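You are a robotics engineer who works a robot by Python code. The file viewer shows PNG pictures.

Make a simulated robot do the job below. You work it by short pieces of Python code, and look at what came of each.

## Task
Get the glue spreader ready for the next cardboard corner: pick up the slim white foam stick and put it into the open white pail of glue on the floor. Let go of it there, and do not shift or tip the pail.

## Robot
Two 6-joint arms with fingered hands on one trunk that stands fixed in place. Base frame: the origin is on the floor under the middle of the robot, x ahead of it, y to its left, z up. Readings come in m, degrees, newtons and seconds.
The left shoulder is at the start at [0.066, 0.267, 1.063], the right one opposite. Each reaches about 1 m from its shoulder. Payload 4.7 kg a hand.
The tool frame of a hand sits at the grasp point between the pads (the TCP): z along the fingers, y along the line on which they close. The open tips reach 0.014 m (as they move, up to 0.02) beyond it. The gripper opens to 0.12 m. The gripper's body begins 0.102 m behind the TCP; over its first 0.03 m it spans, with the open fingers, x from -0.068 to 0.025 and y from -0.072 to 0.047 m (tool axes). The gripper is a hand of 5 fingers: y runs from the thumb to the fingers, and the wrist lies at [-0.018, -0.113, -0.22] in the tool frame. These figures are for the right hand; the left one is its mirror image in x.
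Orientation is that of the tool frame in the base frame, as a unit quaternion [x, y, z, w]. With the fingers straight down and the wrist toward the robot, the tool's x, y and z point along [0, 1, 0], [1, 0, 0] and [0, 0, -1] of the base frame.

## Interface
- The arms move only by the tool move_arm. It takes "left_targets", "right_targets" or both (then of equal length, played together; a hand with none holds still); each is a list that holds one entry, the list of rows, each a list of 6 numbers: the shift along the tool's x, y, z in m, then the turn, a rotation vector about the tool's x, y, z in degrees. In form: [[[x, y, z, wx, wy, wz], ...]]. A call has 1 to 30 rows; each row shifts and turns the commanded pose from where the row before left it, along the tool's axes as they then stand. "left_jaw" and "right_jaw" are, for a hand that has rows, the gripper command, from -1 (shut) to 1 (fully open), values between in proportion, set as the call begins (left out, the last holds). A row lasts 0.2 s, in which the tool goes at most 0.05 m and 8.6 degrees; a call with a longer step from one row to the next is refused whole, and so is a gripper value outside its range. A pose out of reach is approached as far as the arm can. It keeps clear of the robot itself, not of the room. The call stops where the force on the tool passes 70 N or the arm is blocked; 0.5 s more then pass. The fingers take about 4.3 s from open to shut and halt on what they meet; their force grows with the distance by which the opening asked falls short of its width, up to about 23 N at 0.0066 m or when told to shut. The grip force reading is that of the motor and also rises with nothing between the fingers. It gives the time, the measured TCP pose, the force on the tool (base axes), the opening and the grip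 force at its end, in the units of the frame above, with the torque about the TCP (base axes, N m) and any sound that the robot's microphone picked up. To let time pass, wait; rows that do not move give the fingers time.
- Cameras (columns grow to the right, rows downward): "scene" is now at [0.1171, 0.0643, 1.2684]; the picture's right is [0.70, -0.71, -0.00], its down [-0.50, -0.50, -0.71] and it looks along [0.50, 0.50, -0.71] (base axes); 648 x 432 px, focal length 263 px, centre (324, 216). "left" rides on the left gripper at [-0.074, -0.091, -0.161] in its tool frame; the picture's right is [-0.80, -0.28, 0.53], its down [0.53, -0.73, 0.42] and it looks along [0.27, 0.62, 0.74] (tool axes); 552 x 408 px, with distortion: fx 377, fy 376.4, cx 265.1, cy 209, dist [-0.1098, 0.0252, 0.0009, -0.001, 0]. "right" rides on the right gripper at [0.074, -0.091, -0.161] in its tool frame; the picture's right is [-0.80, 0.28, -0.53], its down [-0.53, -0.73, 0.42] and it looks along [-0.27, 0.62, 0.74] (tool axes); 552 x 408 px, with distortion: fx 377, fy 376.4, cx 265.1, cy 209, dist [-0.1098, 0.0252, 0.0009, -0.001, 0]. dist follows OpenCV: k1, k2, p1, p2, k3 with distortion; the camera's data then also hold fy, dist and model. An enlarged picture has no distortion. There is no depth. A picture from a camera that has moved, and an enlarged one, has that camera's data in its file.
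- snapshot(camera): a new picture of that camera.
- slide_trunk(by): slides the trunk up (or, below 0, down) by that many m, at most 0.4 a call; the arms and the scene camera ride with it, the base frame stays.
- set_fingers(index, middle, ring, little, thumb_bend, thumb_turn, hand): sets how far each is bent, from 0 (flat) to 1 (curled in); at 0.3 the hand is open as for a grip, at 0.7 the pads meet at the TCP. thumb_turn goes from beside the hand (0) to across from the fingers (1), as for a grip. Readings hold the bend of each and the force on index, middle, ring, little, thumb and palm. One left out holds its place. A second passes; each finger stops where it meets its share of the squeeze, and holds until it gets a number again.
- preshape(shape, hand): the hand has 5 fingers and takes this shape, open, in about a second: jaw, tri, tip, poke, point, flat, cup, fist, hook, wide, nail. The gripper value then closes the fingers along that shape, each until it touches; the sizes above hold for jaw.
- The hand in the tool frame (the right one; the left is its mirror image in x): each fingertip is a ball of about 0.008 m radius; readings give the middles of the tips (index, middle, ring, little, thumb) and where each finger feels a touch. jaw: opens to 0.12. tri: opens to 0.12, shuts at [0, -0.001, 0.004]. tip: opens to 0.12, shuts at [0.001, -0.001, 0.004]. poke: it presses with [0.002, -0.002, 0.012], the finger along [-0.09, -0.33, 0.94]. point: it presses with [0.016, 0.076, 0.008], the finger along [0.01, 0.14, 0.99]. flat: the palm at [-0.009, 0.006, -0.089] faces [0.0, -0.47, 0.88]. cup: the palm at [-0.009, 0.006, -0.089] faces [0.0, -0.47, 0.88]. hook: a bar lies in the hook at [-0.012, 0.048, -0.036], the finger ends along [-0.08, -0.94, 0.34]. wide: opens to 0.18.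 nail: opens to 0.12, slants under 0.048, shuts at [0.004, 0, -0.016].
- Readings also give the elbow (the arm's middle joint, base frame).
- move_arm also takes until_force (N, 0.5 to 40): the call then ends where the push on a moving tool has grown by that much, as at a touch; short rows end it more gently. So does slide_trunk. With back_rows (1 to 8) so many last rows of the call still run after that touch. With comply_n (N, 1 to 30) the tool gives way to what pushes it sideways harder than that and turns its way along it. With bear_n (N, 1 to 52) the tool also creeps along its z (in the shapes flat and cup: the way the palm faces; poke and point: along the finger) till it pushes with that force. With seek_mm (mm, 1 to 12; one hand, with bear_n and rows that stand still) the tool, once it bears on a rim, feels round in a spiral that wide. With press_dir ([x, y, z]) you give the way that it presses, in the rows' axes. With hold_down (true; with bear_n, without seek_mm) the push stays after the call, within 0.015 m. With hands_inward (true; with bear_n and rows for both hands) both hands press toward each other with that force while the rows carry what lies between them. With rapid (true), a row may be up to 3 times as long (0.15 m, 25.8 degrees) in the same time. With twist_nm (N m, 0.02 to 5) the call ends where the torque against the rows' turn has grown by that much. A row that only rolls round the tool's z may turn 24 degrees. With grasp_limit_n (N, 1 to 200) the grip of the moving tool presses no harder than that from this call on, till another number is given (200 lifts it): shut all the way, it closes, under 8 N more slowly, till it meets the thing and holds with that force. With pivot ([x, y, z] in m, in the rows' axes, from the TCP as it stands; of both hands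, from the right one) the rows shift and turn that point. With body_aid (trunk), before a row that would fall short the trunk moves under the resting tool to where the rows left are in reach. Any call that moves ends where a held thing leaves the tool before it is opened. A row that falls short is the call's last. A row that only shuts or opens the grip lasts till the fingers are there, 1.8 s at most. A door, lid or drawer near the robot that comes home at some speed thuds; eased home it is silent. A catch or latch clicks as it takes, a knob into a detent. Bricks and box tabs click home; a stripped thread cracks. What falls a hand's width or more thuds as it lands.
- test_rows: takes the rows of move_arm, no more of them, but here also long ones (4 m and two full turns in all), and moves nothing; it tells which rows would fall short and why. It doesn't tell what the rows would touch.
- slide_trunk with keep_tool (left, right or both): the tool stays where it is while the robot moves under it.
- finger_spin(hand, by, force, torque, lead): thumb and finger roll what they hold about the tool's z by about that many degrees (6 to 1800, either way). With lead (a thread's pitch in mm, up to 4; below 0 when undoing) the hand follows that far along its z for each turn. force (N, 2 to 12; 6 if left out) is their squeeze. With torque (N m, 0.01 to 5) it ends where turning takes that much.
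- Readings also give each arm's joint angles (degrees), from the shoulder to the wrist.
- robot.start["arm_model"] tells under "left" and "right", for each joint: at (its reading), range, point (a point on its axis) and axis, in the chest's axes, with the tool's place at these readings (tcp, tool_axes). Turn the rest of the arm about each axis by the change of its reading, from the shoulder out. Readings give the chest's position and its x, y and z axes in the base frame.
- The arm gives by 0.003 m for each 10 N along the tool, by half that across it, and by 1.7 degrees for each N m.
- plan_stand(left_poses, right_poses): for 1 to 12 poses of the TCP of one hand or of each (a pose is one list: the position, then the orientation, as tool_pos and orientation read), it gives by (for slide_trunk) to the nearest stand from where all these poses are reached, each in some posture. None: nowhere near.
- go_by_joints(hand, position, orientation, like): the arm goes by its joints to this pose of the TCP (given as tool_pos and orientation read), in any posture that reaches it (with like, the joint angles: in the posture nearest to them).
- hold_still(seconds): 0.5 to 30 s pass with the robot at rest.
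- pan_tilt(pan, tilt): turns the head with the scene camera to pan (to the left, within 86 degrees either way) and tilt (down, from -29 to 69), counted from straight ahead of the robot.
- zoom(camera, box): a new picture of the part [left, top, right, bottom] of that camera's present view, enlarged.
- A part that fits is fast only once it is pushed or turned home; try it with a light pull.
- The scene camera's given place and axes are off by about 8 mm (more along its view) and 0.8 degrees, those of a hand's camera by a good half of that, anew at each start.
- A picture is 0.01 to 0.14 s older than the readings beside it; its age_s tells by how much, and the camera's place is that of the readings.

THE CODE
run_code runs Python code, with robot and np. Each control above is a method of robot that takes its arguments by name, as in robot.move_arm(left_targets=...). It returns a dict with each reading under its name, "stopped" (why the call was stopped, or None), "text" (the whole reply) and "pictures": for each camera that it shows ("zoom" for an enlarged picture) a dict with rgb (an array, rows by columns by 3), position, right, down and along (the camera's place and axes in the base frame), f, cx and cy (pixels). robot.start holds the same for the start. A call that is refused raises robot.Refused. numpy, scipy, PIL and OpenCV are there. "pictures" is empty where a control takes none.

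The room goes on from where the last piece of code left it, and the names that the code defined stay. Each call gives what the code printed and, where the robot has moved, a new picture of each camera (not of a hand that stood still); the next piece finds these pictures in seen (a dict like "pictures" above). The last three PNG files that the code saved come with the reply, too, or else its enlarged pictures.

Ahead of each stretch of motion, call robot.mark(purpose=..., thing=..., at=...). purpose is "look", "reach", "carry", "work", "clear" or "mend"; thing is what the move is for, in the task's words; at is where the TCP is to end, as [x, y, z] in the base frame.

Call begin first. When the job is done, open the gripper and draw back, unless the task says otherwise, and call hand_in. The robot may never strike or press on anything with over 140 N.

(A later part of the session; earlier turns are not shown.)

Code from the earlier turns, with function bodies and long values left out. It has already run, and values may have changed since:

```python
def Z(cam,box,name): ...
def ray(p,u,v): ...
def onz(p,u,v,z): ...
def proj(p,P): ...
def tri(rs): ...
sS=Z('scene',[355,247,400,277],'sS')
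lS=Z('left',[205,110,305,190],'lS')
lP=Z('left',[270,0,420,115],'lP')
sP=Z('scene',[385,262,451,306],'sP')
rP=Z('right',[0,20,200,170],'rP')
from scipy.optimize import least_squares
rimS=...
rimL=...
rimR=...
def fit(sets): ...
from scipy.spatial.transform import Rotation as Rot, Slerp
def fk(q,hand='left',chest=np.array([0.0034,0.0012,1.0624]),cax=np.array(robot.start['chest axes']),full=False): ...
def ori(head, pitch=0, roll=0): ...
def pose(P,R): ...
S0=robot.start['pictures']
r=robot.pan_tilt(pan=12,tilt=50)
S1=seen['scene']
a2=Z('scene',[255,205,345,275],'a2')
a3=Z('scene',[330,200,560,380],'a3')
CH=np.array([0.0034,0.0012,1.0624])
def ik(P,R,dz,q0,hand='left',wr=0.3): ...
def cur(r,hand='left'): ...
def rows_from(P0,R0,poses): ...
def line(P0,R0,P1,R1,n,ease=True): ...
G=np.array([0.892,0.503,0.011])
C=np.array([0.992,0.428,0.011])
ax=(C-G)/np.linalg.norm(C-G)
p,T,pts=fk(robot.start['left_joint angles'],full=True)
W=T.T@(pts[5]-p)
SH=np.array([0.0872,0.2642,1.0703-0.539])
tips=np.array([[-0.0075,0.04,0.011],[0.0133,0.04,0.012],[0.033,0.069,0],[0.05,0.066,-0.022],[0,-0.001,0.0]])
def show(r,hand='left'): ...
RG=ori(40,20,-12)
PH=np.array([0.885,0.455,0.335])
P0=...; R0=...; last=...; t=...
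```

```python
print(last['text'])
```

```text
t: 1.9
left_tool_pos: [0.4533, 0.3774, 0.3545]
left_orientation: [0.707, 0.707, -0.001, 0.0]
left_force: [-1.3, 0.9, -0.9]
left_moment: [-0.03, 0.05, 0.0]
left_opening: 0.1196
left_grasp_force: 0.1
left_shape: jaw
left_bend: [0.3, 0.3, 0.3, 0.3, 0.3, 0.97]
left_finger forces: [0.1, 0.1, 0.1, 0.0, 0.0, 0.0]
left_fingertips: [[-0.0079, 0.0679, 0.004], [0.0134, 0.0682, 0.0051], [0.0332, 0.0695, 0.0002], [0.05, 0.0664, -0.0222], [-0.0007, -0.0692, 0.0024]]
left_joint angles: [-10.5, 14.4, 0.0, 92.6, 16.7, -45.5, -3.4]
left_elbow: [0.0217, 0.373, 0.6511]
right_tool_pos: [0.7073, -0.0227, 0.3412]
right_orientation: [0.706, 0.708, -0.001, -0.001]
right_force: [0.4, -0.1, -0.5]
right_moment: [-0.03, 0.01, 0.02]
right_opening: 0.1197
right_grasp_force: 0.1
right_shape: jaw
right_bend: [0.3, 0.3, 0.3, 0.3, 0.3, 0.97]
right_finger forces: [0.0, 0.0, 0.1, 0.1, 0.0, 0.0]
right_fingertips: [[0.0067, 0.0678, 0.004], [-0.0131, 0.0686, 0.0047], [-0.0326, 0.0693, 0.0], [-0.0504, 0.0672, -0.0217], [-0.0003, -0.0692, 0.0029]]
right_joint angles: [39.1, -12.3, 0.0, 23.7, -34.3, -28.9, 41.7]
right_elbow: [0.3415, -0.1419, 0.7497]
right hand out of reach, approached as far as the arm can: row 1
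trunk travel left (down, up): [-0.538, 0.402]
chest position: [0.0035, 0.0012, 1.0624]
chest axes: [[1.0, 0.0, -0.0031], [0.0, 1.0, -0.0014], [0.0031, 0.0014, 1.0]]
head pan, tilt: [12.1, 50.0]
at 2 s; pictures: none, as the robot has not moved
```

```python
Pr,Rr=cur(last,'right')
t=robot.test_rows(right_targets=[rows_from(Pr,Rr,line(Pr,Rr,Pr+[0,0,0.539],Rr,20,False))]);print(t['text'])
for P1,R1 in [([0.70,-0.16,0.36],ori(0,15,0)),([0.72,-0.22,0.38],ori(0,25,0)),([0.70,-0.28,0.36],ori(0,25,0))]:
    P1=np.array(P1)
    ps=line(Pr,Rr,P1,R1,8)+line(P1,R1,P1+[0,0,0.539],R1,20,False)
    t=robot.test_rows(right_targets=[rows_from(Pr,Rr,ps)]);print(P1,t['text'])
    q=last['right_joint angles']
    for dz in (0,-0.1,-0.2,-0.3,-0.4,-0.539):
        q,e,er=ik(P1,R1,dz,q,'right');print('  ',dz,q.round(0),round(e,4),fk(q,'right',CH+[0,0,dz],full=True)[2][3])
P0,R0=cur(last)
t=robot.test_rows(left_targets=[rows_from(P0,R0,line(P0,R0,P0+[0,0,0.3],R0,20,False))]);print(t['text'])
q=last['left_joint angles']
for dz in (0,-0.1,-0.2,-0.3):
    q,e,er=ik(np.array([0.68,0.42,0.35]),ori(20,10,-6),dz,q,'left');print('  ',dz,q.round(0),round(e,4),fk(q,'left',CH+[0,0,dz],full=True)[2][3])
print([onz(S1,u,v,0.25) for u,v in [(270,385),(320,371),(370,383),(403,430)]])
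print([onz(a3,u,v,0.12) for u,v in [(210,150),(290,200),(265,195),(265,110),(370,170),(440,270)]])
```

```text
right hand would fall short: row 1, 2, 3, 4, 5, 6, 7, 8, 9, 10, 11, 12, 13, 14, 15, 16, 17, 18, 19, 20 (row 1: the arm would meet the robot's body; short by 0.027 m and 0.0 degrees; another posture of the arm reaches the last pose; with body_aid the robot looks for a place from which the rows are in reach)
right fingertips at the last pose, as now bent (base frame): [[0.773, -0.016, 0.877], [0.773, -0.036, 0.876], [0.774, -0.056, 0.881], [0.772, -0.074, 0.903], [0.636, -0.023, 0.878]]
[ 0.7  -0.16  0.36] right hand would fall short: row 1, 2, 3, 4, 5, 6, 7, 8, 9, 10, 11, 12, 13, 14, 15, 16, 17, 18, 19, 20, 21, 22, 23, 24, 25, 26, 27, 28 (row 1: the arm would meet the robot's body; short by 0.01 m and 1.0 degrees; another posture of the arm reaches the last pose; with body_aid the robot looks for a place from which the rows are in reach)
right fingertips at the last pose, as now bent (base frame): [[0.766, -0.154, 0.914], [0.766, -0.174, 0.913], [0.766, -0.194, 0.919], [0.758, -0.212, 0.939], [0.633, -0.16, 0.88]]
   0 [ 18.  -5.   0.  56. -20. -23.  20.] 0.0 [ 0.2334 -0.222   0.6676]
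   -0.1 [ 15.  -6.   0.  79. -12. -41.   9.] 0.0 [ 0.2081 -0.2133  0.5596]
   -0.2 [ 16.  -7.   0.  94. -11. -58.   5.] 0.0 [ 0.217  -0.2063  0.4636]
   -0.3 [ 22.  -7.   0. 106. -10. -74.   4.] 0.0 [ 0.2522 -0.2055  0.3776]
   -0.4 [ 30.  -4.   0. 113.  -9. -90.   5.] 0.0 [ 0.3095 -0.2134  0.307 ]
   -0.539 [  46.    2.    0.  117.   -5. -110.   10.] 0.0 [ 0.4065 -0.2369  0.2473]
[ 0.72 -0.22  0.38] right hand would fall short: row 1, 2, 3, 4, 5, 6 (row 1: the arm would meet the robot's body; short by 0.015 m and 2.0 degrees; another posture of the arm reaches the last pose; with body_aid the robot looks for a place from which the rows are in reach)
right fingertips at the last pose, as now bent (base frame): [[0.782, -0.213, 0.946], [0.782, -0.233, 0.945], [0.781, -0.253, 0.95], [0.77, -0.271, 0.969], [0.657, -0.22, 0.889]]
   0 [ 17.   0.   0.  56. -20. -11.  23.] 0.0 [ 0.2242 -0.2609  0.6617]
   -0.1 [ 13.  -0.   0.  80.  -7. -30.   8.] 0.0 [ 0.1979 -0.2598  0.5531]
   -0.2 [ 14.   0.   0.  96.  -5. -47.   6.] 0.0 [ 0.2063 -0.2615  0.4556]
   -0.3 [ 19.   2.   0. 107.  -4. -64.   6.] 0.0 [ 0.2419 -0.2697  0.3685]
   -0.4 [ 27.   5.   0. 116.  -2. -80.   9.] 0.0 [ 0.2998 -0.2857  0.2978]
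   -0.539 [  43.   12.    0.  120.    3. -100.   14.] 0.0 [ 0.397  -0.3156  0.24  ]
[ 0.7  -0.28  0.36] right hand would fall short: row 1, 2 (row 1: the arm would meet the robot's body; short by 0.019 m and 2.0 degrees; another posture of the arm reaches the last pose; with body_aid the robot looks for a place from which the rows are in reach)
right fingertips at the last pose, as now bent (base frame): [[0.762, -0.273, 0.926], [0.762, -0.293, 0.925], [0.761, -0.313, 0.93], [0.75, -0.331, 0.949], [0.637, -0.28, 0.869]]
   0 [14.  5.  0. 55. -0. -7.  7.] 0.0 [ 0.2111 -0.299   0.6584]
   -0.1 [ 10.   6.   0.  79.   2. -27.   4.] 0.0 [ 0.1787 -0.3055  0.5496]
   -0.2 [ 10.   7.   0.  96.   3. -44.   5.] 0.0 [ 0.1825 -0.3159  0.4517]
   -0.3 [ 15.  10.   0. 109.   4. -61.   8.] 0.0 [ 0.2141 -0.3339  0.3637]
   -0.4 [ 22.  14.   0. 118.   6. -77.  12.] 0.0 [ 0.269  -0.3595  0.2921]
   -0.539 [ 37.  23.   0. 124.  13. -97.  19.] 0.0 [ 0.3643 -0.3993  0.2334]
every row is in reach
left fingertips at the last pose, as now bent (base frame): [[0.521, 0.37, 0.652], [0.521, 0.39, 0.651], [0.522, 0.41, 0.656], [0.52, 0.428, 0.678], [0.384, 0.377, 0.653]]
   0 [ 16.  15.   0.  54.   1. -25.  27.] 0.0 [0.2283 0.3726 0.6776]
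   -0.1 [ 13.  18.   0.  77.   4. -44.  27.] 0.0 [0.1996 0.3956 0.5745]
   -0.2 [ 13.  22.   0.  93.   7. -61.  29.] 0.0 [0.2035 0.4236 0.4863]
   -0.3 [ 17.  28.   0. 104.  12. -75.  32.] 0.0 [0.2299 0.4574 0.4125]
[array([0.2222, 0.2167, 0.25  ]), array([0.295 , 0.0662, 0.25  ]), array([ 0.2958, -0.101 ,  0.25  ]), array([ 0.197 , -0.2091,  0.25  ])]
[array([ 0.8497, -0.1984,  0.12  ]), array([ 0.7706, -0.3537,  0.12  ]), array([ 0.7712, -0.3065,  0.12  ]), array([ 0.9733, -0.3105,  0.12  ]), array([ 0.8707, -0.5132,  0.12  ]), array([ 0.6876, -0.6117,  0.12  ])]
at 2 s; pictures: scene
```

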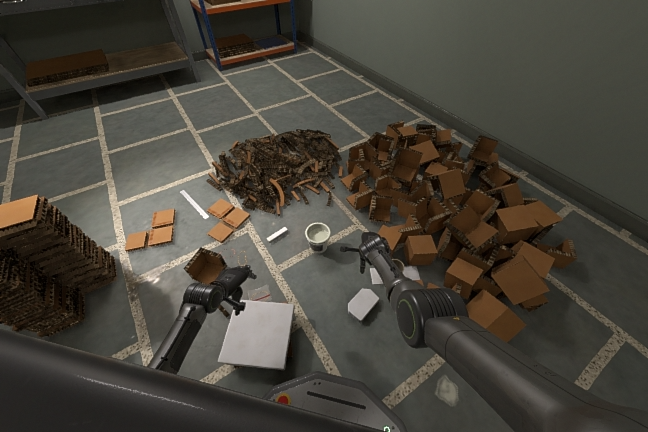

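```python
for P1,R1 in [([0.76,-0.22,0.39],ori(0,15,0)),([0.77,-0.26,0.41],ori(0,20,0)),([0.78,-0.26,0.40],ori(0,20,0))]:
    P1=np.array(P1)
    ps=line(Pr,Rr,P1,R1,8)+line(P1,R1,P1+[0,0,0.539],R1,20,False)
    t=robot.test_rows(right_targets=[rows_from(Pr,Rr,ps)]);print(P1,t['text'])
    q=last['right_joint angles']
    for dz in (0,-0.1,-0.2,-0.3,-0.4,-0.539):
        q,e,er=ik(P1,R1,dz,q,'right');print('  ',dz,q.round(0),round(e,4),fk(q,'right',CH+[0,0,dz],full=True)[2][3])
```

```text
[ 0.76 -0.22  0.39] every row is in reach
right fingertips at the last pose, as now bent (base frame): [[0.826, -0.214, 0.945], [0.826, -0.234, 0.944], [0.825, -0.254, 0.949], [0.818, -0.272, 0.969], [0.693, -0.22, 0.91]]
   0 [ 26.   2.   0.  50.  -8. -23.  14.] 0.0 [ 0.2889 -0.2656  0.691 ]
   -0.1 [ 23.   2.   0.  73.  -4. -43.   9.] 0.0 [ 0.2675 -0.2701  0.5799]
   -0.2 [ 24.   3.   0.  88.  -2. -59.   8.] 0.0 [ 0.2799 -0.2761  0.4863]
   -0.3 [ 29.   5.   0.  98.  -0. -75.   9.] 0.0 [ 0.3152 -0.2864  0.4074]
   -0.4 [ 37.   9.   0. 104.   3. -89.  11.] 0.0 [ 0.3656 -0.3007  0.3466]
   -0.539 [  51.   15.    0.  107.    9. -104.   16.] 0.0 [ 0.4407 -0.3214  0.296 ]
[ 0.77 -0.26  0.41] every row is in reach
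right fingertips at the last pose, as now bent (base frame): [[0.833, -0.254, 0.97], [0.834, -0.274, 0.969], [0.833, -0.294, 0.974], [0.823, -0.312, 0.994], [0.704, -0.26, 0.924]]
   0 [ 24.   5.   0.  53.  -2. -20.  10.] 0.0 [ 0.2792 -0.2918  0.6867]
   -0.1 [ 21.   6.   0.  75.   1. -39.   7.] 0.0 [ 0.2612 -0.3008  0.5785]
   -0.2 [ 23.   8.   0.  90.   2. -55.   8.] 0.0 [ 0.2754 -0.312   0.4866]
   -0.3 [ 28.  11.   0. 100.   4. -70.  10.] 0.0 [ 0.3115 -0.3275  0.4097]
   -0.4 [ 36.  15.   0. 106.   7. -84.  13.] 0.0 [ 0.3617 -0.3458  0.3513]
   -0.539 [ 50.  21.   0. 108.  14. -99.  17.] 0.0 [ 0.4347 -0.3683  0.3033]
[ 0.78 -0.26  0.4 ] every row is in reach
right fingertips at the last pose, as now bent (base frame): [[0.843, -0.254, 0.96], [0.844, -0.274, 0.959], [0.843, -0.294, 0.964], [0.833, -0.312, 0.984], [0.714, -0.26, 0.914]]
   0 [ 27.   6.   0.  47.  -3. -16.  11.] 0.0 [ 0.2967 -0.2903  0.6963]
   -0.1 [ 23.   6.   0.  71.   1. -36.   8.] 0.0 [ 0.2715 -0.3002  0.5834]
   -0.2 [ 24.   8.   0.  86.   2. -53.   8.] 0.0 [ 0.2817 -0.3111  0.4898]
   -0.3 [ 29.  11.   0.  97.   4. -68.  10.] 0.0 [ 0.3145 -0.3257  0.4113]
   -0.4 [ 36.  15.   0. 103.   7. -82.  13.] 0.0 [ 0.3619 -0.3431  0.3508]
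   -0.539 [ 50.  21.   0. 106.  13. -97.  17.] 0.0 [ 0.4329 -0.365   0.2991]
at 2 s; pictures: scene
```

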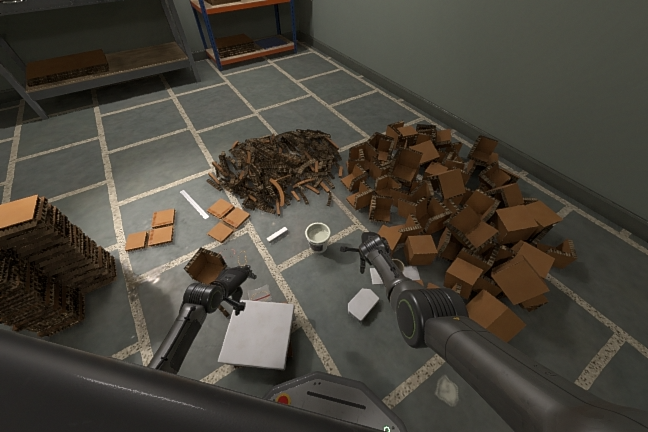

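```python
P0,R0=cur(last);Pr,Rr=cur(last,'right')
rl=rows_from(P0,R0,line(P0,R0,np.array([0.70,0.422,0.352]),ori(24,12,-7),8))
rr=rows_from(Pr,Rr,line(Pr,Rr,np.array([0.76,-0.22,0.39]),ori(0,15,0),8))
t=robot.test_rows(left_targets=[rl],right_targets=[rr]);print(t['text'])
if 'every row' in t['text']:
    robot.mark(purpose='reach',thing='slim white foam stick',at=[0.70,0.422,0.352])
    last=robot.move_arm(left_targets=[rl],right_targets=[rr]);print(last['text'])
    L1=last['pictures'].get('left')
    if last['stopped'] is None and 'out of reach' not in last['text']:
        last=robot.slide_trunk(by=-0.30,keep_tool='both');print(last['text'])
```

```text
every row is in reach
left fingertips at the last pose, as now bent (base frame): [[0.764, 0.442, 0.365], [0.757, 0.461, 0.362], [0.749, 0.479, 0.365], [0.735, 0.496, 0.383], [0.639, 0.394, 0.337]]
right fingertips at the last pose, as now bent (base frame): [[0.826, -0.213, 0.406], [0.826, -0.233, 0.405], [0.826, -0.253, 0.41], [0.818, -0.271, 0.431], [0.694, -0.22, 0.371]]
t: 4.6
left_tool_pos: [0.6994, 0.4209, 0.3536]
left_orientation: [0.546, 0.829, 0.056, 0.106]
left_force: [-1.5, -0.1, 0.6]
left_moment: [0.02, -0.04, -0.01]
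left_opening: 0.1196
left_grasp_force: 0.0
left_shape: jaw
left_bend: [0.3, 0.3, 0.3, 0.3, 0.3, 0.97]
left_finger forces: [0.1, 0.0, 0.0, 0.0, 0.0, 0.0]
left_fingertips: [[-0.0079, 0.0679, 0.004], [0.0134, 0.0682, 0.0051], [0.0332, 0.0695, 0.0002], [0.05, 0.0664, -0.0222], [-0.0007, -0.0692, 0.0024]]
left_joint angles: [18.3, 14.7, 0.0, 52.0, -8.3, -23.6, 39.0]
left_elbow: [0.2433, 0.3642, 0.6822]
right_tool_pos: [0.7597, -0.221, 0.391]
right_orientation: [0.7, 0.702, 0.092, 0.091]
right_force: [-0.9, 1.0, -0.3]
right_moment: [0.0, 0.0, -0.06]
right_opening: 0.1197
right_grasp_force: 0.2
right_shape: jaw
right_bend: [0.3, 0.3, 0.3, 0.3, 0.3, 0.97]
right_finger forces: [0.1, 0.1, 0.0, 0.0, 0.0, 0.0]
right_fingertips: [[0.0067, 0.0678, 0.004], [-0.0131, 0.0686, 0.0047], [-0.0326, 0.0693, 0.0], [-0.0504, 0.0672, -0.0217], [-0.0003, -0.0692, 0.0029]]
right_joint angles: [25.1, 2.0, 0.0, 51.8, -7.1, -24.1, 13.0]
right_elbow: [0.2836, -0.2651, 0.6865]
left joints allow a turn about the tool's z of: [0.0, -80.0]
right joints allow a turn about the tool's z of: [70.0, 0.0]
trunk travel left (down, up): [-0.538, 0.402]
chest position: [0.0045, 0.0001, 1.062]
chest axes: [[1.0, -0.0001, -0.0039], [0.0001, 1.0, -0.0006], [0.0039, 0.0006, 1.0]]
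head pan, tilt: [12.1, 50.0]
t: 9.6
left_tool_pos: [0.6998, 0.4215, 0.3553]
left_orientation: [0.546, 0.829, 0.056, 0.106]
left_force: [-0.3, -0.3, 0.9]
left_moment: [0.02, -0.01, 0.0]
left_opening: 0.1196
left_grasp_force: 0.1
left_shape: jaw
left_bend: [0.3, 0.3, 0.3, 0.3, 0.3, 0.97]
left_finger forces: [0.0, 0.0, 0.0, 0.0, 0.0, 0.0]
left_fingertips: [[-0.0079, 0.0679, 0.004], [0.0134, 0.0682, 0.0051], [0.0332, 0.0695, 0.0002], [0.05, 0.0664, -0.0222], [-0.0007, -0.0692, 0.0024]]
left_joint angles: [18.6, 26.3, 0.0, 102.8, 7.1, -74.4, 35.0]
left_elbow: [0.2409, 0.4452, 0.4123]
right_tool_pos: [0.7582, -0.2199, 0.3914]
right_orientation: [0.7, 0.702, 0.093, 0.092]
right_force: [0.2, -0.5, 0.2]
right_moment: [-0.01, -0.01, -0.03]
right_opening: 0.1197
right_grasp_force: 0.1
right_shape: jaw
right_bend: [0.3, 0.3, 0.3, 0.3, 0.3, 0.97]
right_finger forces: [0.0, 0.0, 0.1, 0.0, 0.0, 0.0]
right_fingertips: [[0.0067, 0.0678, 0.004], [-0.0131, 0.0686, 0.0047], [-0.0326, 0.0693, 0.0], [-0.0504, 0.0672, -0.0217], [-0.0003, -0.0692, 0.0029]]
right_joint angles: [29.4, 5.6, 0.0, 99.0, -0.1, -75.4, 9.0]
right_elbow: [0.3131, -0.2884, 0.4094]
trunk travel left (down, up): [-0.238, 0.702]
chest position: [0.0037, 0.0007, 0.7628]
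chest axes: [[1.0, 0.0, -0.004], [0.0, 1.0, -0.0008], [0.004, 0.0008, 1.0]]
head pan, tilt: [12.1, 50.0]
at 10 s; pictures: scene, right, left
```

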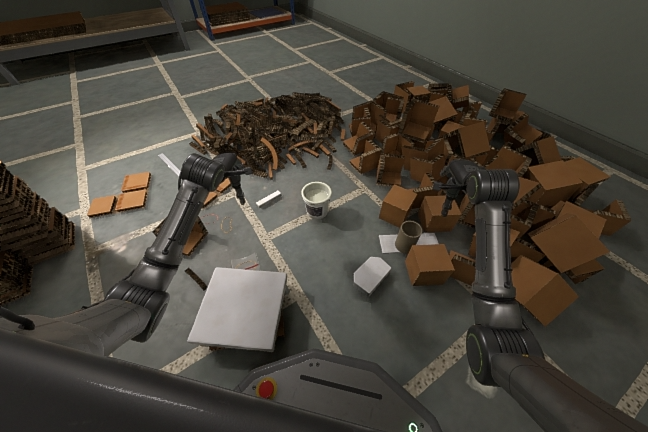

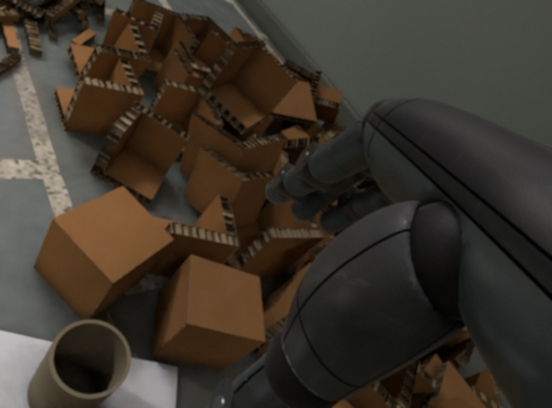

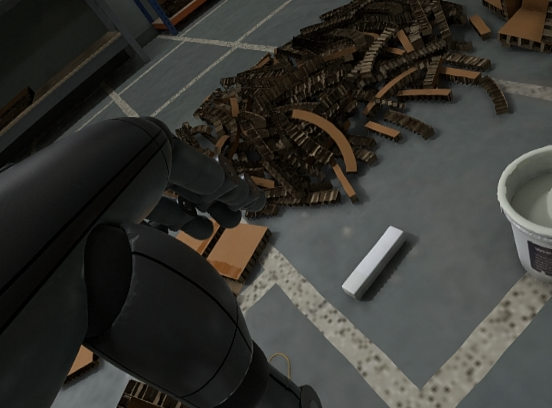

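```python
S2=dict(seen)
b1=Z('left',[315,215,435,310],'b1')
b2=Z('scene',[245,170,345,230],'b2')
b3=Z('left',[432,130,552,300],'b3')
```

```text
b1 (411, 552, 3) {'position': array([0.6085, 0.3211, 0.4995]), 'right': array([ 0.1811, -0.8601, -0.4769]), 'down': array([-0.7571,  0.1876, -0.6258]), 'along': array([ 0.6277,  0.4743, -0.6172]), 'f': 1576.2, 'cx': -195.3, 'cy': -25.2, 'age_s': 0.019}
b2 (432, 648, 3) {'position': array([0.1357, 0.0182, 0.9608]), 'right': array([ 0.2089, -0.9779, -0.0001]), 'down': array([-0.752 , -0.1606, -0.6393]), 'along': array([ 0.6252,  0.1336, -0.7689]), 'f': 1706.4, 'cx': 511.9, 'cy': 319.7, 'age_s': 0.051}
b3 (411, 552, 3) {'position': array([0.6085, 0.3211, 0.4995]), 'right': array([ 0.1811, -0.8601, -0.4769]), 'down': array([-0.7571,  0.1876, -0.6258]), 'along': array([ 0.6277,  0.4743, -0.6172]), 'f': 847.8, 'cx': -162.5, 'cy': 191.4, 'age_s': 0.019}
at 10 s; pictures: b1.png, b2.png, b3.png
```

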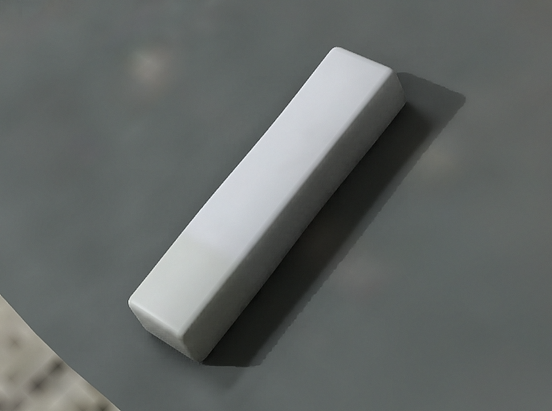

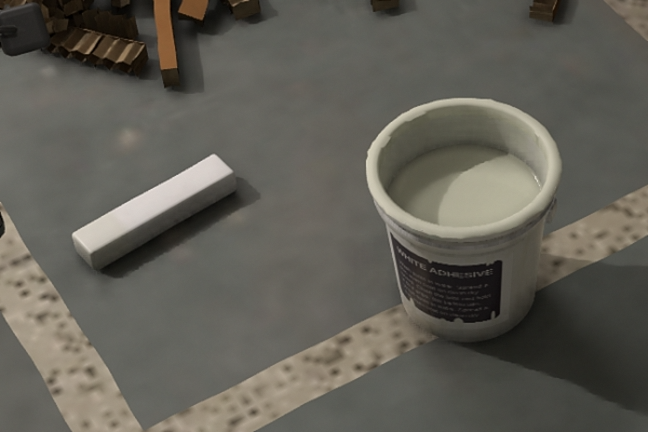

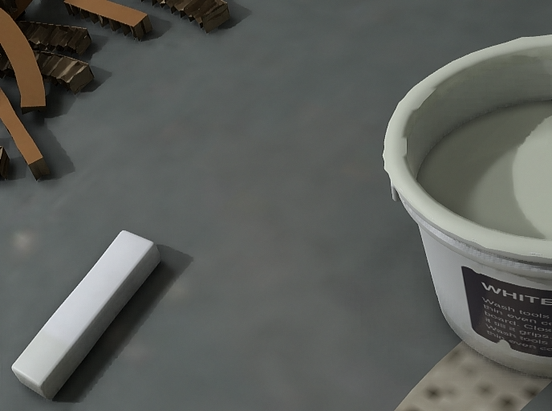

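```python
def corr(p,e):
    M=np.stack([p['right'],p['down'],p['along']],1);M2=M@Rot.from_rotvec(e[3:]).as_matrix()
    q=dict(p);q['position']=p['position']+M@e[:3];q['right'],q['down'],q['along']=M2.T;return q
def corner(b,a,s,t):
    # a: -1 stained end, +1 clean; s: +1 far side; t: 1 top
    u=np.array([np.cos(b[2]),np.sin(b[2]),0]);n=np.array([-u[1],u[0],0])
    return np.array([b[0],b[1],t*b[5]])+a*b[3]/2*u+s*b[4]/2*n
OBS=[('scene',sS,14.4,[((-1,1,1),142,192),((1,1,1),457,152),((1,-1,1),477,206),((-1,-1,1),161,246),((1,-1,0),471,237),((-1,-1,0),158,278)]),
('left',lS,5.06,[((1,1,1),270,69),((1,-1,1),321,62),((1,-1,0),345,93),((-1,-1,0),266,358)]),
('scene',a2,6.17,[((-1,1,1),117,207),((1,1,1),232,133),((1,-1,1),250,152),((-1,-1,1),134,226),((-1,-1,0),138,237)]),
('left',b1,4.18,[((-1,1,1),126,302),((1,1,1),334,44),((1,-1,1),395,70),((-1,-1,1),181,337),((1,-1,0),407,104),((-1,-1,0),200,365)]),
('scene',b2,6.48,[((-1,1,1),70,234),((1,1,1),215,152),((1,-1,1),235,172),((-1,-1,1),90,255),((1,-1,0),238,188),((-1,-1,0),96,271)])]
rimB=[(366,165),(372,145),(390,120),(425,102),(465,97),(505,104),(540,123),(560,152),(562,180),(548,208),(515,231),(470,240),(425,234),(388,213),(370,190)]
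rimA=[(358,165),(366,142),(390,119),(430,108),(470,114),(500,137),(513,170),(505,203),(478,227),(440,236),(400,228),(370,203)]
RIM=[('scene',sP,9.8,rimS),('left',lP,3.25,rimL),('right',rP,2.5,rimR),('scene',b2,6.48,rimB),('scene',a2,6.17,rimA),('left',b3,2.25,[(552,37),(500,43),(450,62),(405,95),(386,135),(387,170),(405,203),(450,233),(500,252),(550,259)])]
FIX=[]
CI={'scene':0,'left':1,'right':2}
def BA():
    th=np.linspace(0,2*np.pi,720)
    def res(x):
        E=x[:18].reshape(3,6);b=x[18:24];c=x[24:28];r=[]
        for cam,p,k,pts in OBS:
            q=corr(p,E[CI[cam]])
            for id_,u,v in pts: r+=list((proj(q,corner(b,*id_))[0]-[u,v])/k/(0.4 if cam=='scene' else 1.0))
        for cam,p,k,pts in RIM:
            q=corr(p,E[CI[cam]]);ring=np.stack([c[0]+c[3]*np.cos(th),c[1]+c[3]*np.sin(th),c[2]+0*th],1)
            for u,v in pts:
                o,d=ray(q,u,v);dist=np.linalg.norm(np.cross(ring-o,d),axis=1).min()
                Pz=o+d*(c[2]-o[2])/d[2];sg=np.sign(np.hypot(*(Pz-c[:3])[:2])-c[3])
                r.append((sg*dist-0.0045)/0.002)
        for cam,p,k,P,u,v in FIX:
            r+=list((proj(corr(p,E[CI[cam]]),P)[0]-[u,v])/k/1.5)
        for i,s in enumerate((1,0.6,0.6)):
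            r+=list(E[i,:3]/(np.array([0.005,0.005,0.009])*s))+list(E[i,3:]/np.radians(0.55*s))
        return np.array(r)
    s=least_squares(res,np.r_[np.zeros(18),0.944,0.466,-0.64,0.127,0.026,0.02,0.925,0.225,0.125,0.058],x_scale=0.01)
    return s.x[:18].reshape(3,6),s.x[18:24],s.x[24:28],np.sqrt(np.mean(s.fun**2))
E,B,PC,rms=BA();print(E[:,:3],np.degrees(E[:,3:]),B,np.degrees(B[2]),PC,rms)
f1=Z('left',[205,160,305,235],'f1')
P0,R0=cur(last)
print(proj(f1,P0+np.array(last['left_fingertips'])@R0.T),proj(corr(f1,E[1]),P0+np.array(last['left_fingertips'])@R0.T))
```

```text
[[-0.0017  0.0011  0.0057]
 [-0.0019 -0.001   0.0008]
 [ 0.0017  0.0015  0.0031]] [[-0.4836 -0.0667  0.0667]
 [ 0.0353 -0.1407  0.033 ]
 [-0.1248  0.2379 -0.0129]] [ 0.9417  0.4683 -0.6452  0.1281  0.027   0.0198] -36.96702757581116 [0.9228 0.2223 0.1292 0.0616] 0.3439493617073318
f1 (411, 552, 3) {'position': array([0.6085, 0.3211, 0.4995]), 'right': array([ 0.1811, -0.8601, -0.4769]), 'down': array([-0.7571,  0.1876, -0.6258]), 'along': array([ 0.6277,  0.4743, -0.6172]), 'f': 2052.7, 'cx': 331.2, 'cy': 268.4, 'age_s': 0.019}
[[ 230.9276  161.8139]
 [  93.6378  262.3749]
 [ -61.2014  325.0922]
 [-300.6784  343.6723]
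 [ 601.761  1496.7177]] [[ 252.1365  171.2517]
 [ 114.0374  271.9991]
 [ -41.3394  334.9072]
 [-280.5055  354.1643]
 [ 634.9944 1518.6378]]
at 10 s; pictures: f1.png
```

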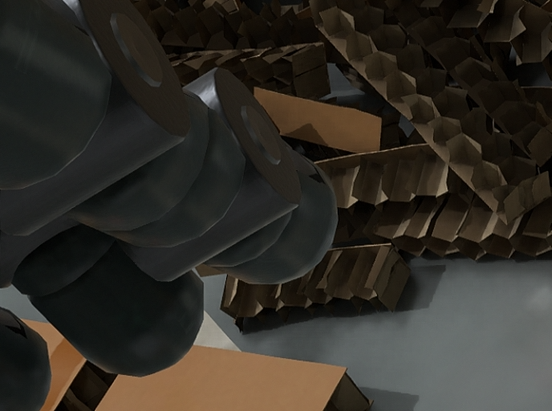

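```python
P0,R0=cur(last)
rows=rows_from(P0,R0,line(P0,R0,np.array([0.897,0.460,0.325]),RG,7))
t=robot.test_rows(left_targets=[rows]);print(t['text'])
if 'every row' in t['text']:
    robot.mark(purpose='reach',thing='slim white foam stick',at=[0.897,0.460,0.087])
    last=robot.move_arm(left_targets=[rows],left_jaw=0.75);show(last)
    c0=Z('left',[276,204,552,408],'c0')
    if last['stopped'] is None and 'out of reach' not in last['text']:
        last=robot.slide_trunk(by=last['trunk travel left (down, up)'][0],keep_tool='right');print(last['text'])
```

```text
every row is in reach
left fingertips at the last pose, as now bent (base frame): [[0.952, 0.496, 0.345], [0.941, 0.512, 0.34], [0.929, 0.528, 0.341], [0.908, 0.54, 0.357], [0.849, 0.418, 0.298]]
t 11.5 stopped None
  left_tool_pos [0.8963, 0.4605, 0.3236]
  left_orientation [0.43, 0.88, 0.112, 0.166]
  left_force [0.2, -0.8, 0.7]
  left_moment [0.01, 0.0, 0.01]
  left_opening 0.1045
  left_grasp_force 0.1
  left_shape jaw
  left_bend [0.35, 0.35, 0.35, 0.38, 0.35, 0.98]
  left_finger forces [0.1, 0.0, 0.1, 0.0, 0.1, 0.1]
  left_fingertips [[-0.0074, 0.0608, 0.004], [0.0127, 0.0605, 0.0047], [0.0322, 0.0621, -0.0003], [0.0504, 0.0565, -0.0174], [-0.0004, -0.0617, 0.0037]]
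  left_joint angles [41.2, 20.7, 0.0, 53.4, -14.1, -45.3, 54.5]
  left_elbow [0.3902, 0.3794, 0.4891]
  right_tool_pos [0.7589, -0.2189, 0.3914]
  right_force [-0.4, 0.4, 0.0]
  right_joint angles [29.4, 5.6, 0.0, 99.1, -0.2, -75.4, 9.0]
  right_elbow [0.3171, -0.286, 0.4063]
  trunk travel left (down, up) [-0.238, 0.702]
  chest position [0.0032, 0.0004, 0.7621]
  chest axes [[1.0, 0.0001, -0.0048], [-0.0001, 1.0, -0.0006], [0.0048, 0.0006, 1.0]]
c0 (411, 552, 3) {'position': array([0.8104, 0.3379, 0.4544]), 'right': array([ 0.4644, -0.7803, -0.419 ]), 'down': array([-0.6679,  0.0021, -0.7442]), 'along': array([ 0.5817,  0.6254, -0.5201]), 'f': 685.2, 'cx': -19.9, 'cy': 12.3, 'age_s': 0.049}
t: 15.7
left_tool_pos: [0.8963, 0.4597, 0.0848]
left_orientation: [0.43, 0.88, 0.113, 0.167]
left_force: [-0.3, 0.1, 0.4]
left_moment: [-0.03, 0.02, 0.0]
left_opening: 0.1045
left_grasp_force: 0.1
left_shape: jaw
left_bend: [0.35, 0.35, 0.35, 0.38, 0.35, 0.98]
left_finger forces: [0.0, 0.0, 0.0, 0.1, 0.0, 0.0]
left_fingertips: [[-0.0074, 0.0608, 0.004], [0.0127, 0.0605, 0.0047], [0.0322, 0.0621, -0.0003], [0.0504, 0.0565, -0.0174], [-0.0004, -0.0617, 0.0037]]
left_joint angles: [41.1, 20.7, 0.0, 53.5, -14.3, -45.3, 54.7]
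left_elbow: [0.3898, 0.3794, 0.2529]
right_tool_pos: [0.7588, -0.2192, 0.3916]
right_orientation: [0.7, 0.702, 0.092, 0.091]
right_force: [0.2, 0.1, -0.1]
right_moment: [-0.02, 0.04, -0.04]
right_opening: 0.1197
right_grasp_force: 0.1
right_shape: jaw
right_bend: [0.3, 0.3, 0.3, 0.3, 0.3, 0.97]
right_finger forces: [0.0, 0.1, 0.0, 0.0, 0.1, 0.0]
right_fingertips: [[0.0067, 0.0678, 0.004], [-0.0131, 0.0686, 0.0047], [-0.0326, 0.0693, 0.0], [-0.0504, 0.0672, -0.0217], [-0.0003, -0.0692, 0.0029]]
right_joint angles: [51.4, 15.4, 0.0, 107.3, 9.0, -105.1, 16.0]
right_elbow: [0.4414, -0.3242, 0.2997]
trunk travel left (down, up): [0.0, 0.94]
chest position: [0.0016, 0.0006, 0.5235]
chest axes: [[1.0, 0.0, -0.0052], [0.0, 1.0, -0.0006], [0.0052, 0.0006, 1.0]]
head pan, tilt: [12.1, 50.0]
at 16 s; pictures: scene, left, c0.png
```

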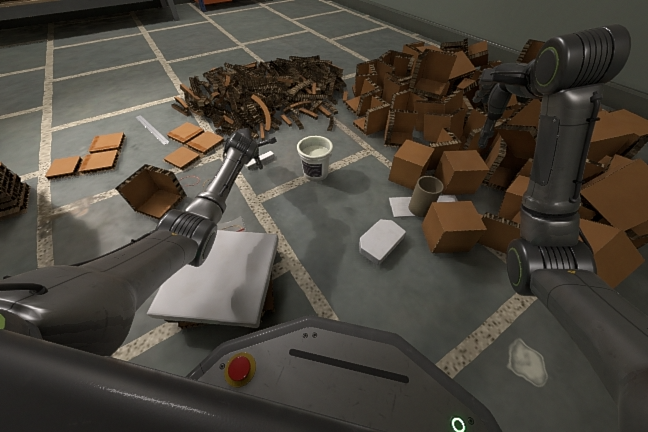

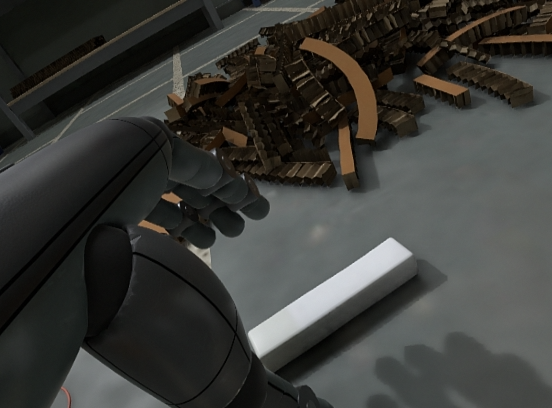

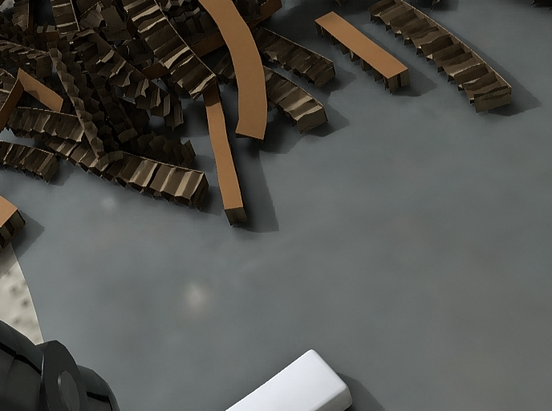

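```python
S3=dict(seen)
d1=Z('left',[220,180,460,390],'d1')
robot.mark(purpose='reach',thing='slim white foam stick',at=[0.908,0.466,0.013])
last=robot.set_fingers(thumb_bend=0.68,thumb_turn=1.0,hand='left');show(last)
d2=Z('left',[170,160,450,390],'d2')
d3=Z('scene',[220,115,345,195],'d3')
```

```text
d1 (411, 552, 3) {'position': array([0.8108, 0.3376, 0.2167]), 'right': array([ 0.4663, -0.7785, -0.4201]), 'down': array([-0.6665,  0.0031, -0.7455]), 'along': array([ 0.5816,  0.6277, -0.5174]), 'f': 699.3, 'cx': 127.6, 'cy': 55.7, 'age_s': 0.019}
t 16.7 stopped None
  left_tool_pos [0.8963, 0.4596, 0.0847]
  left_orientation [0.43, 0.88, 0.112, 0.167]
  left_force [-0.5, -0.4, -0.2]
  left_mean force [0.12, 0.05, 0.04]
  left_moment [-0.01, 0.01, -0.01]
  left_opening 0.0587
  left_grasp_force 0.1
  left_shape fingers
  left_bend [0.35, 0.35, 0.35, 0.38, 0.69, 1.0]
  left_finger forces [0.0, 0.0, 0.0, 0.0, 0.1, 0.0]
  left_fingertips [[-0.0074, 0.0608, 0.004], [0.0127, 0.0605, 0.0047], [0.0322, 0.0621, -0.0003], [0.0504, 0.0565, -0.0174], [-0.0004, -0.0123, 0.0026]]
  left_joint angles [41.1, 20.7, 0.0, 53.4, -14.3, -45.3, 54.7]
  left_elbow [0.3898, 0.3794, 0.2529]
  right_tool_pos [0.7587, -0.2192, 0.3913]
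  right_force [0.5, 0.1, -0.3]
  right_joint angles [51.4, 15.4, 0.0, 107.3, 9.0, -105.1, 16.0]
  right_elbow [0.4374, -0.3232, 0.301]
  trunk travel left (down, up) [0.0, 0.94]
  chest position [0.0016, 0.0006, 0.5235]
  chest axes [[1.0, 0.0, -0.0052], [0.0, 1.0, -0.0006], [0.0052, 0.0006, 1.0]]
d2 (411, 552, 3) {'position': array([0.8108, 0.3375, 0.2165]), 'right': array([ 0.4663, -0.7785, -0.4201]), 'down': array([-0.6665,  0.003 , -0.7455]), 'along': array([ 0.5817,  0.6276, -0.5175]), 'f': 641.3, 'cx': 193.4, 'cy': 86.2, 'age_s': 0.029}
d3 (432, 648, 3) {'position': array([0.1356, 0.0179, 0.7222]), 'right': array([ 0.2089, -0.9779, -0.0005]), 'down': array([-0.7527, -0.1604, -0.6385]), 'along': array([ 0.6243,  0.1338, -0.7696]), 'f': 1365.1, 'cx': 539.1, 'cy': 532.2, 'age_s': 0.028}
at 17 s; pictures: scene, left, d1.png, d2.png, d3.png
```

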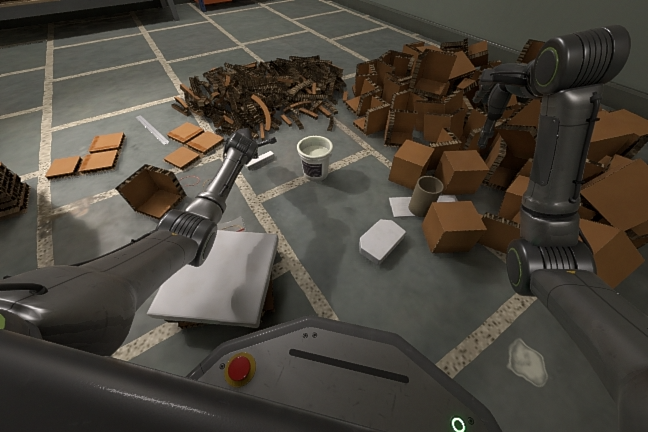

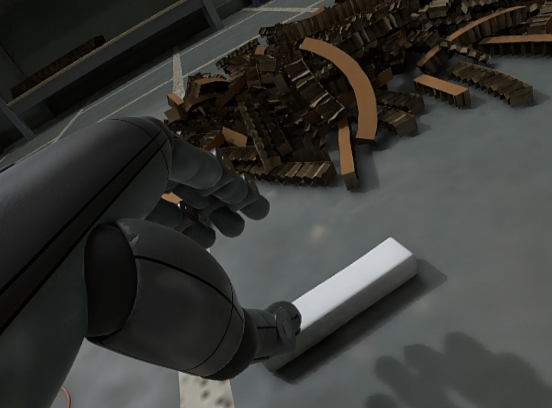

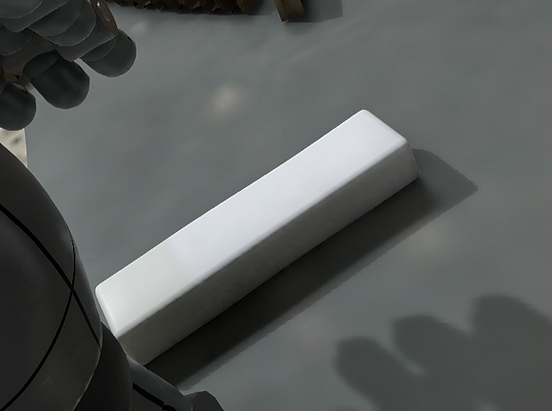

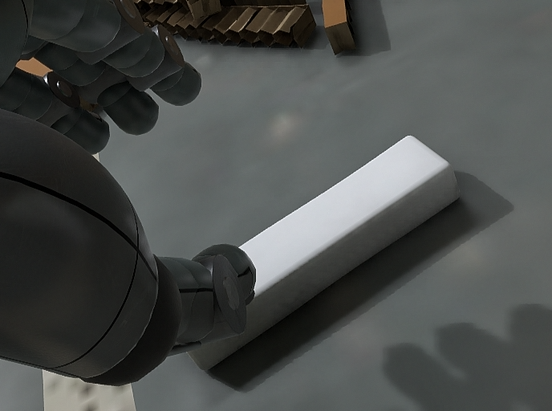

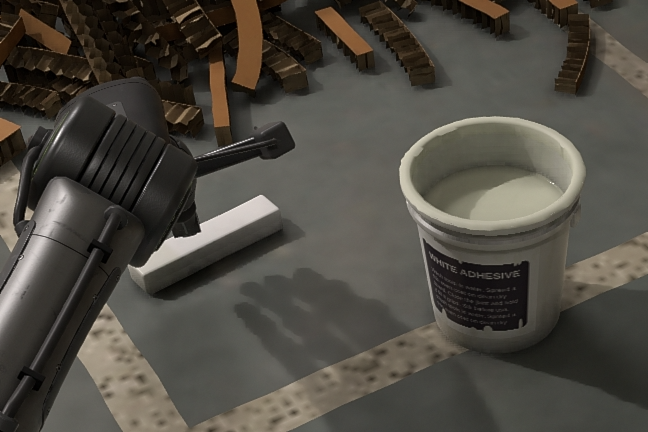

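```python
OBS+=[('left',d1,1.85,[((-1,1,1),92,288),((1,1,1),364,107),((1,-1,1),410,141),((-1,-1,1),116,339),((1,-1,0),420,176)]),
('left',d2,1.7,[((-1,-1,0),205,372),((1,1,1),411,133),((1,-1,1),453,165),((1,-1,0),462,197)]),
('left',c0,1.82,[((1,1,1),313,347),((1,-1,1),349,386)]),
('scene',d3,5.18,[((1,1,1),262,193),((1,-1,1),280,210),((-1,-1,1),143,278),((1,-1,0),283,229),((-1,-1,0),150,296)])]
RIM+=[('scene',d3,5.18,[(399,175),(405,152),(428,131),(460,119),(495,116),(535,121),(567,138),(586,166),(581,193),(558,215),(520,229),(480,231),(440,222),(410,202)])]
E,B,PC,rms=BA();print(E[:,:3],np.degrees(E[:,3:]),B,np.degrees(B[2]),PC,rms)
P0,R0=cur(last);T=P0+np.array(last['left_fingertips'])@R0.T
print(proj(corr(d2,E[1]),T))
FIX=[('left',d2,1.7,T[0],178,82),('left',d2,1.7,T[1],136,112),('left',d2,1.7,T[2],88,132),('left',d2,1.7,T[4],226,272)]
E,B,PC,rms=BA();print(E[:,:3],np.degrees(E[:,3:]),B,np.degrees(B[2]),PC,rms)
print(proj(corr(d2,E[1]),T))
print(fk(last['left_joint angles'],'left',np.array(last['chest position']),np.array(last['chest axes']))[0],P0)
e1=Z('left',[235,285,325,375],'e1')
e2=Z('scene',[225,130,285,180],'e2')
```

```text
[[-0.0008  0.0004  0.003 ]
 [-0.0013 -0.0018 -0.0005]
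 [ 0.0024  0.0006  0.0025]] [[-0.4036 -0.0899  0.0726]
 [ 0.1169 -0.3345 -0.0225]
 [-0.0308  0.2869  0.0632]] [ 0.9448  0.4695 -0.6442  0.1284  0.0269  0.0198] -36.91188545364018 [0.9238 0.2223 0.1318 0.0616] 0.39576852128357626
[[176.8992  78.4947]
 [135.3845 108.7178]
 [ 86.4368 127.2277]
 [ 19.9156 147.1953]
 [219.537  268.4427]]
[[-0.0008  0.0006  0.0023]
 [-0.002  -0.003   0.0007]
 [ 0.0023 -0.0001  0.0022]] [[-0.342  -0.13    0.0209]
 [ 0.0546 -0.3947 -0.0171]
 [ 0.0267  0.2711  0.0913]] [ 0.9459  0.4712 -0.6437  0.1285  0.0269  0.0199] -36.8808843882253 [0.9249 0.2236 0.1319 0.0617] 0.4157963005945352
[[179.2762  81.1421]
 [137.5263 111.434 ]
 [ 88.3447 129.9946]
 [ 21.5851 150.2238]
 [222.598  273.0198]]
[0.8926 0.4596 0.0873] [0.8963 0.4596 0.0847]
e1 (411, 552, 3) {'position': array([0.8108, 0.3375, 0.2165]), 'right': array([ 0.4663, -0.7785, -0.4201]), 'down': array([-0.6665,  0.003 , -0.7455]), 'along': array([ 0.5817,  0.6276, -0.5175]), 'f': 1652.2, 'cx': 208.5, 'cy': -335.2, 'age_s': 0.029}
e2 (432, 648, 3) {'position': array([0.1356, 0.0179, 0.7222]), 'right': array([ 0.2089, -0.9779, -0.0005]), 'down': array([-0.7527, -0.1604, -0.6385]), 'along': array([ 0.6243,  0.1338, -0.7696]), 'f': 2275.2, 'cx': 920.2, 'cy': 743.0, 'age_s': 0.028}
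at 17 s; pictures: e1.png, e2.png
```

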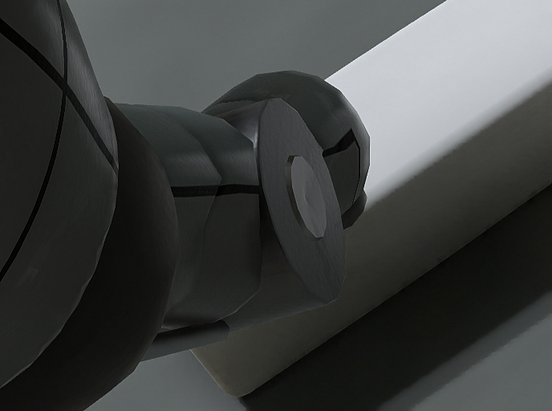

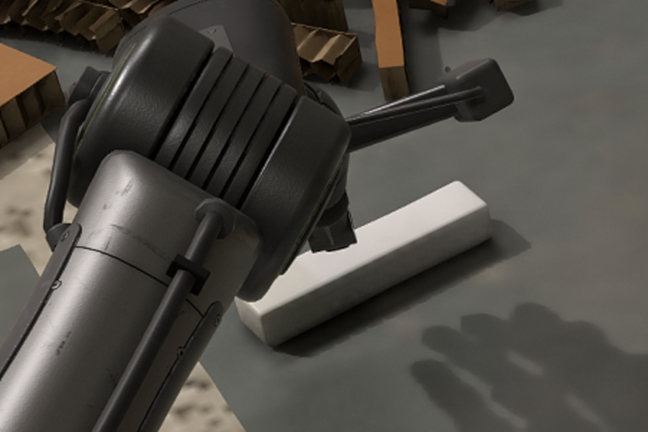

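```python
u=np.array([np.cos(B[2]),np.sin(B[2]),0]);n=np.array([-u[1],u[0],0]);G=np.array([B[0],B[1],0])-u*B[3]/2
tp=np.array(last['left_fingertips']);closed=np.array([[-0.0072,0.031,0.0045],[0.013,0.031,0.005]])
p,T,pts=fk([52,20,0,12,0,0,0],'left',np.array(last['chest position']),np.array(last['chest axes']),full=True);SH=pts[1]+[0.003,0,-0.002];print(SH)
def plan(head,pit,rol,clear=0.006,lim=0.752,zt=0.0095):
    R=ori(head,pit,rol);w=tp@R.T
    for s in np.arange(0.08,-0.03,-0.001):
        P=G+u*(s-w[4]@u)+n*(B[4]/2+0.008+clear-min(w[0]@n,w[1]@n));P[2]=zt-w[4,2]
        if np.linalg.norm(P+R@W-SH)<lim: break
    return P,R,s
for o in [(45,9,-12),(40,9,-12),(40,11,-15),(45,11,-18),(35,10,-12),(30,10,-8),(40,14,-12),(40,20,-12),(48,20,-14)]:
    P,R,s=plan(*o);w=P+tp@R.T-G
    print(o,round(s,3),P,'u',w@u,'n',w@n,'z',w[:,2],'closed z',(P+closed@R.T)[:,2])
```

```text
[0.089  0.2634 0.53  ]
(45, 9, -12) 0.028 [0.8987 0.4675 0.0139] u [ 0.0453  0.026   0.0063 -0.0159  0.028 ] n [ 0.0274  0.0306  0.0349  0.0305 -0.043 ] z [0.021  0.0162 0.0172 0.0292 0.0095] closed z [0.0158 0.0112]
(40, 9, -12) 0.027 [0.8997 0.4688 0.0139] u [ 0.0503  0.0314  0.0122 -0.0103  0.027 ] n [ 0.0274  0.0323  0.0383  0.0358 -0.0413] z [0.021  0.0162 0.0172 0.0292 0.0095] closed z [0.0158 0.0112]
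(40, 11, -15) 0.036 [0.907  0.4638 0.0142] u [ 0.0592  0.0407  0.0214 -0.0018  0.036 ] n [ 0.0274  0.0326  0.0387  0.0362 -0.0408] z [0.0239 0.0181 0.0182 0.0287 0.0095] closed z [0.0177 0.0121]
(45, 11, -18) 0.042 [0.91   0.4597 0.0142] u [ 0.0591  0.0406  0.0209 -0.0025  0.042 ] n [ 0.0274  0.0311  0.0357  0.0315 -0.0424] z [0.0243 0.0175 0.0165 0.0259 0.0095] closed z [0.0181 0.0115]
(35, 10, -12) 0.026 [0.901  0.4706 0.0141] u [ 0.0552  0.0368  0.0181 -0.0046  0.026 ] n [ 0.0274  0.034   0.0416  0.0409 -0.0388] z [0.0223 0.0174 0.0185 0.0303 0.0095] closed z [0.0166 0.012 ]
(30, 10, -8) 0.017 [0.8962 0.4772 0.0141] u [ 0.0518  0.0338  0.0158 -0.0061  0.017 ] n [ 0.0274  0.0355  0.0444  0.0451 -0.036 ] z [0.0218 0.0183 0.0208 0.034  0.0095] closed z [0.0161 0.0128]
(40, 14, -12) 0.039 [0.9097 0.4624 0.0149] u [0.062  0.0432 0.024  0.0012 0.039 ] n [ 0.0274  0.0327  0.0386  0.0351 -0.04  ] z [0.0273 0.0225 0.0237 0.0349 0.0095] closed z [0.0195 0.015 ]
(40, 20, -12) 0.048 [0.9178 0.4583 0.016 ] u [0.0705 0.0518 0.0325 0.0095 0.048 ] n [ 0.0274  0.0332  0.039   0.0344 -0.0378] z [0.0346 0.0299 0.0312 0.0415 0.0095] closed z [0.0239 0.0195]
(48, 20, -14) 0.046 [0.9135 0.4586 0.016 ] u [ 0.0592  0.0401  0.0202 -0.0024  0.046 ] n [ 0.0274  0.0308  0.034   0.0266 -0.0402] z [0.0348 0.0295 0.0302 0.0397 0.0095] closed z [0.0241 0.0191]
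at 17 s; pictures: none, as the robot has not moved
```

```python
PG,RG,s=plan(42,10.5,-15,clear=0.006,zt=0.009);print(PG,s)
P0,R0=cur(last)
mid=PG+[0,0,0.03]
ps=line(P0,R0,mid,RG,4,False)+line(mid,RG,PG,RG,4,False)
rows=rows_from(P0,R0,ps)
t=robot.test_rows(left_targets=[rows]);print(t['text'])
if 'every row' in t['text']:
    robot.mark(purpose='reach',thing='slim white foam stick',at=PG.tolist())
    last=robot.move_arm(left_targets=[rows],until_force=4);print(last['text'])
    g1=Z('left',[170,130,450,390],'g1')
    g2=Z('scene',[225,135,300,185],'g2')
```

```text
[0.9062 0.4634 0.0136] 0.03599999999999996
every row is in reach
left fingertips at the last pose, as now bent (base frame): [[0.957, 0.498, 0.023], [0.945, 0.513, 0.018], [0.932, 0.529, 0.018], [0.913, 0.54, 0.029], [0.899, 0.456, 0.01]]
t: 20.1
left_tool_pos: [0.9057, 0.4634, 0.0266]
left_orientation: [0.416, 0.895, 0.033, 0.156]
left_force: [0.3, -0.1, 2.2]
left_moment: [0.1, -0.04, 0.02]
left_opening: 0.058
left_grasp_force: 0.8
left_shape: fingers
left_bend: [0.35, 0.35, 0.34, 0.38, 0.69, 1.0]
left_finger forces: [0.0, 0.0, 1.5, 0.1, 0.0, 0.0]
left_fingertips: [[-0.0074, 0.0608, 0.004], [0.0127, 0.0605, 0.0047], [0.0323, 0.0626, 0.0005], [0.0503, 0.058, -0.0175], [-0.0018, -0.0123, 0.0032]]
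left_touch: [-, -, [0.0368, 0.0664, 0.009], -, -]
left_joint angles: [49.5, 21.4, 0.0, 29.0, -6.1, -34.4, 54.0]
left_elbow: [0.4324, 0.3675, 0.3007]
right_tool_pos: [0.7588, -0.2191, 0.391]
right_orientation: [0.7, 0.702, 0.092, 0.091]
right_force: [-1.2, 0.3, -0.1]
right_moment: [0.02, -0.02, 0.0]
right_opening: 0.1197
right_grasp_force: 0.1
right_shape: jaw
right_bend: [0.3, 0.3, 0.3, 0.3, 0.3, 0.97]
right_finger forces: [0.0, 0.0, 0.1, 0.0, 0.1, 0.0]
right_fingertips: [[0.0067, 0.0678, 0.004], [-0.0131, 0.0686, 0.0047], [-0.0326, 0.0693, 0.0], [-0.0504, 0.0672, -0.0217], [-0.0003, -0.0692, 0.0029]]
right_joint angles: [51.4, 15.4, 0.0, 107.3, 9.0, -105.1, 16.0]
right_elbow: [0.4374, -0.3232, 0.301]
left joints allow a turn about the tool's z of: [20.0, -10.0]
trunk travel left (down, up): [-0.001, 0.939]
chest position: [0.0016, 0.0006, 0.5234]
chest axes: [[1.0, 0.0, -0.0051], [0.0, 1.0, -0.0005], [0.0051, 0.0005, 1.0]]
head pan, tilt: [12.1, 50.0]
stopped in row 8 (left hand): the force on the tool changed by as much as was asked; the commanded pose now lies on the row's line, as far along as the tool got
g1 (411, 552, 3) {'position': array([0.836 , 0.3589, 0.1801]), 'right': array([ 0.4425, -0.826 , -0.349 ]), 'down': array([-0.73  , -0.1057, -0.6752]), 'along': array([ 0.5208,  0.5536, -0.6498]), 'f': 567.9, 'cx': 202.9, 'cy': 123.3, 'age_s': 0.019}
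g2 (432, 648, 3) {'position': array([0.1356, 0.0178, 0.7221]), 'right': array([ 0.2089, -0.9779, -0.0006]), 'down': array([-0.7527, -0.1603, -0.6386]), 'along': array([ 0.6244,  0.1339, -0.7696]), 'f': 2275.2, 'cx': 855.4, 'cy': 699.8, 'age_s': 0.051}
at 20 s; pictures: scene, left, g1.png, g2.png
```

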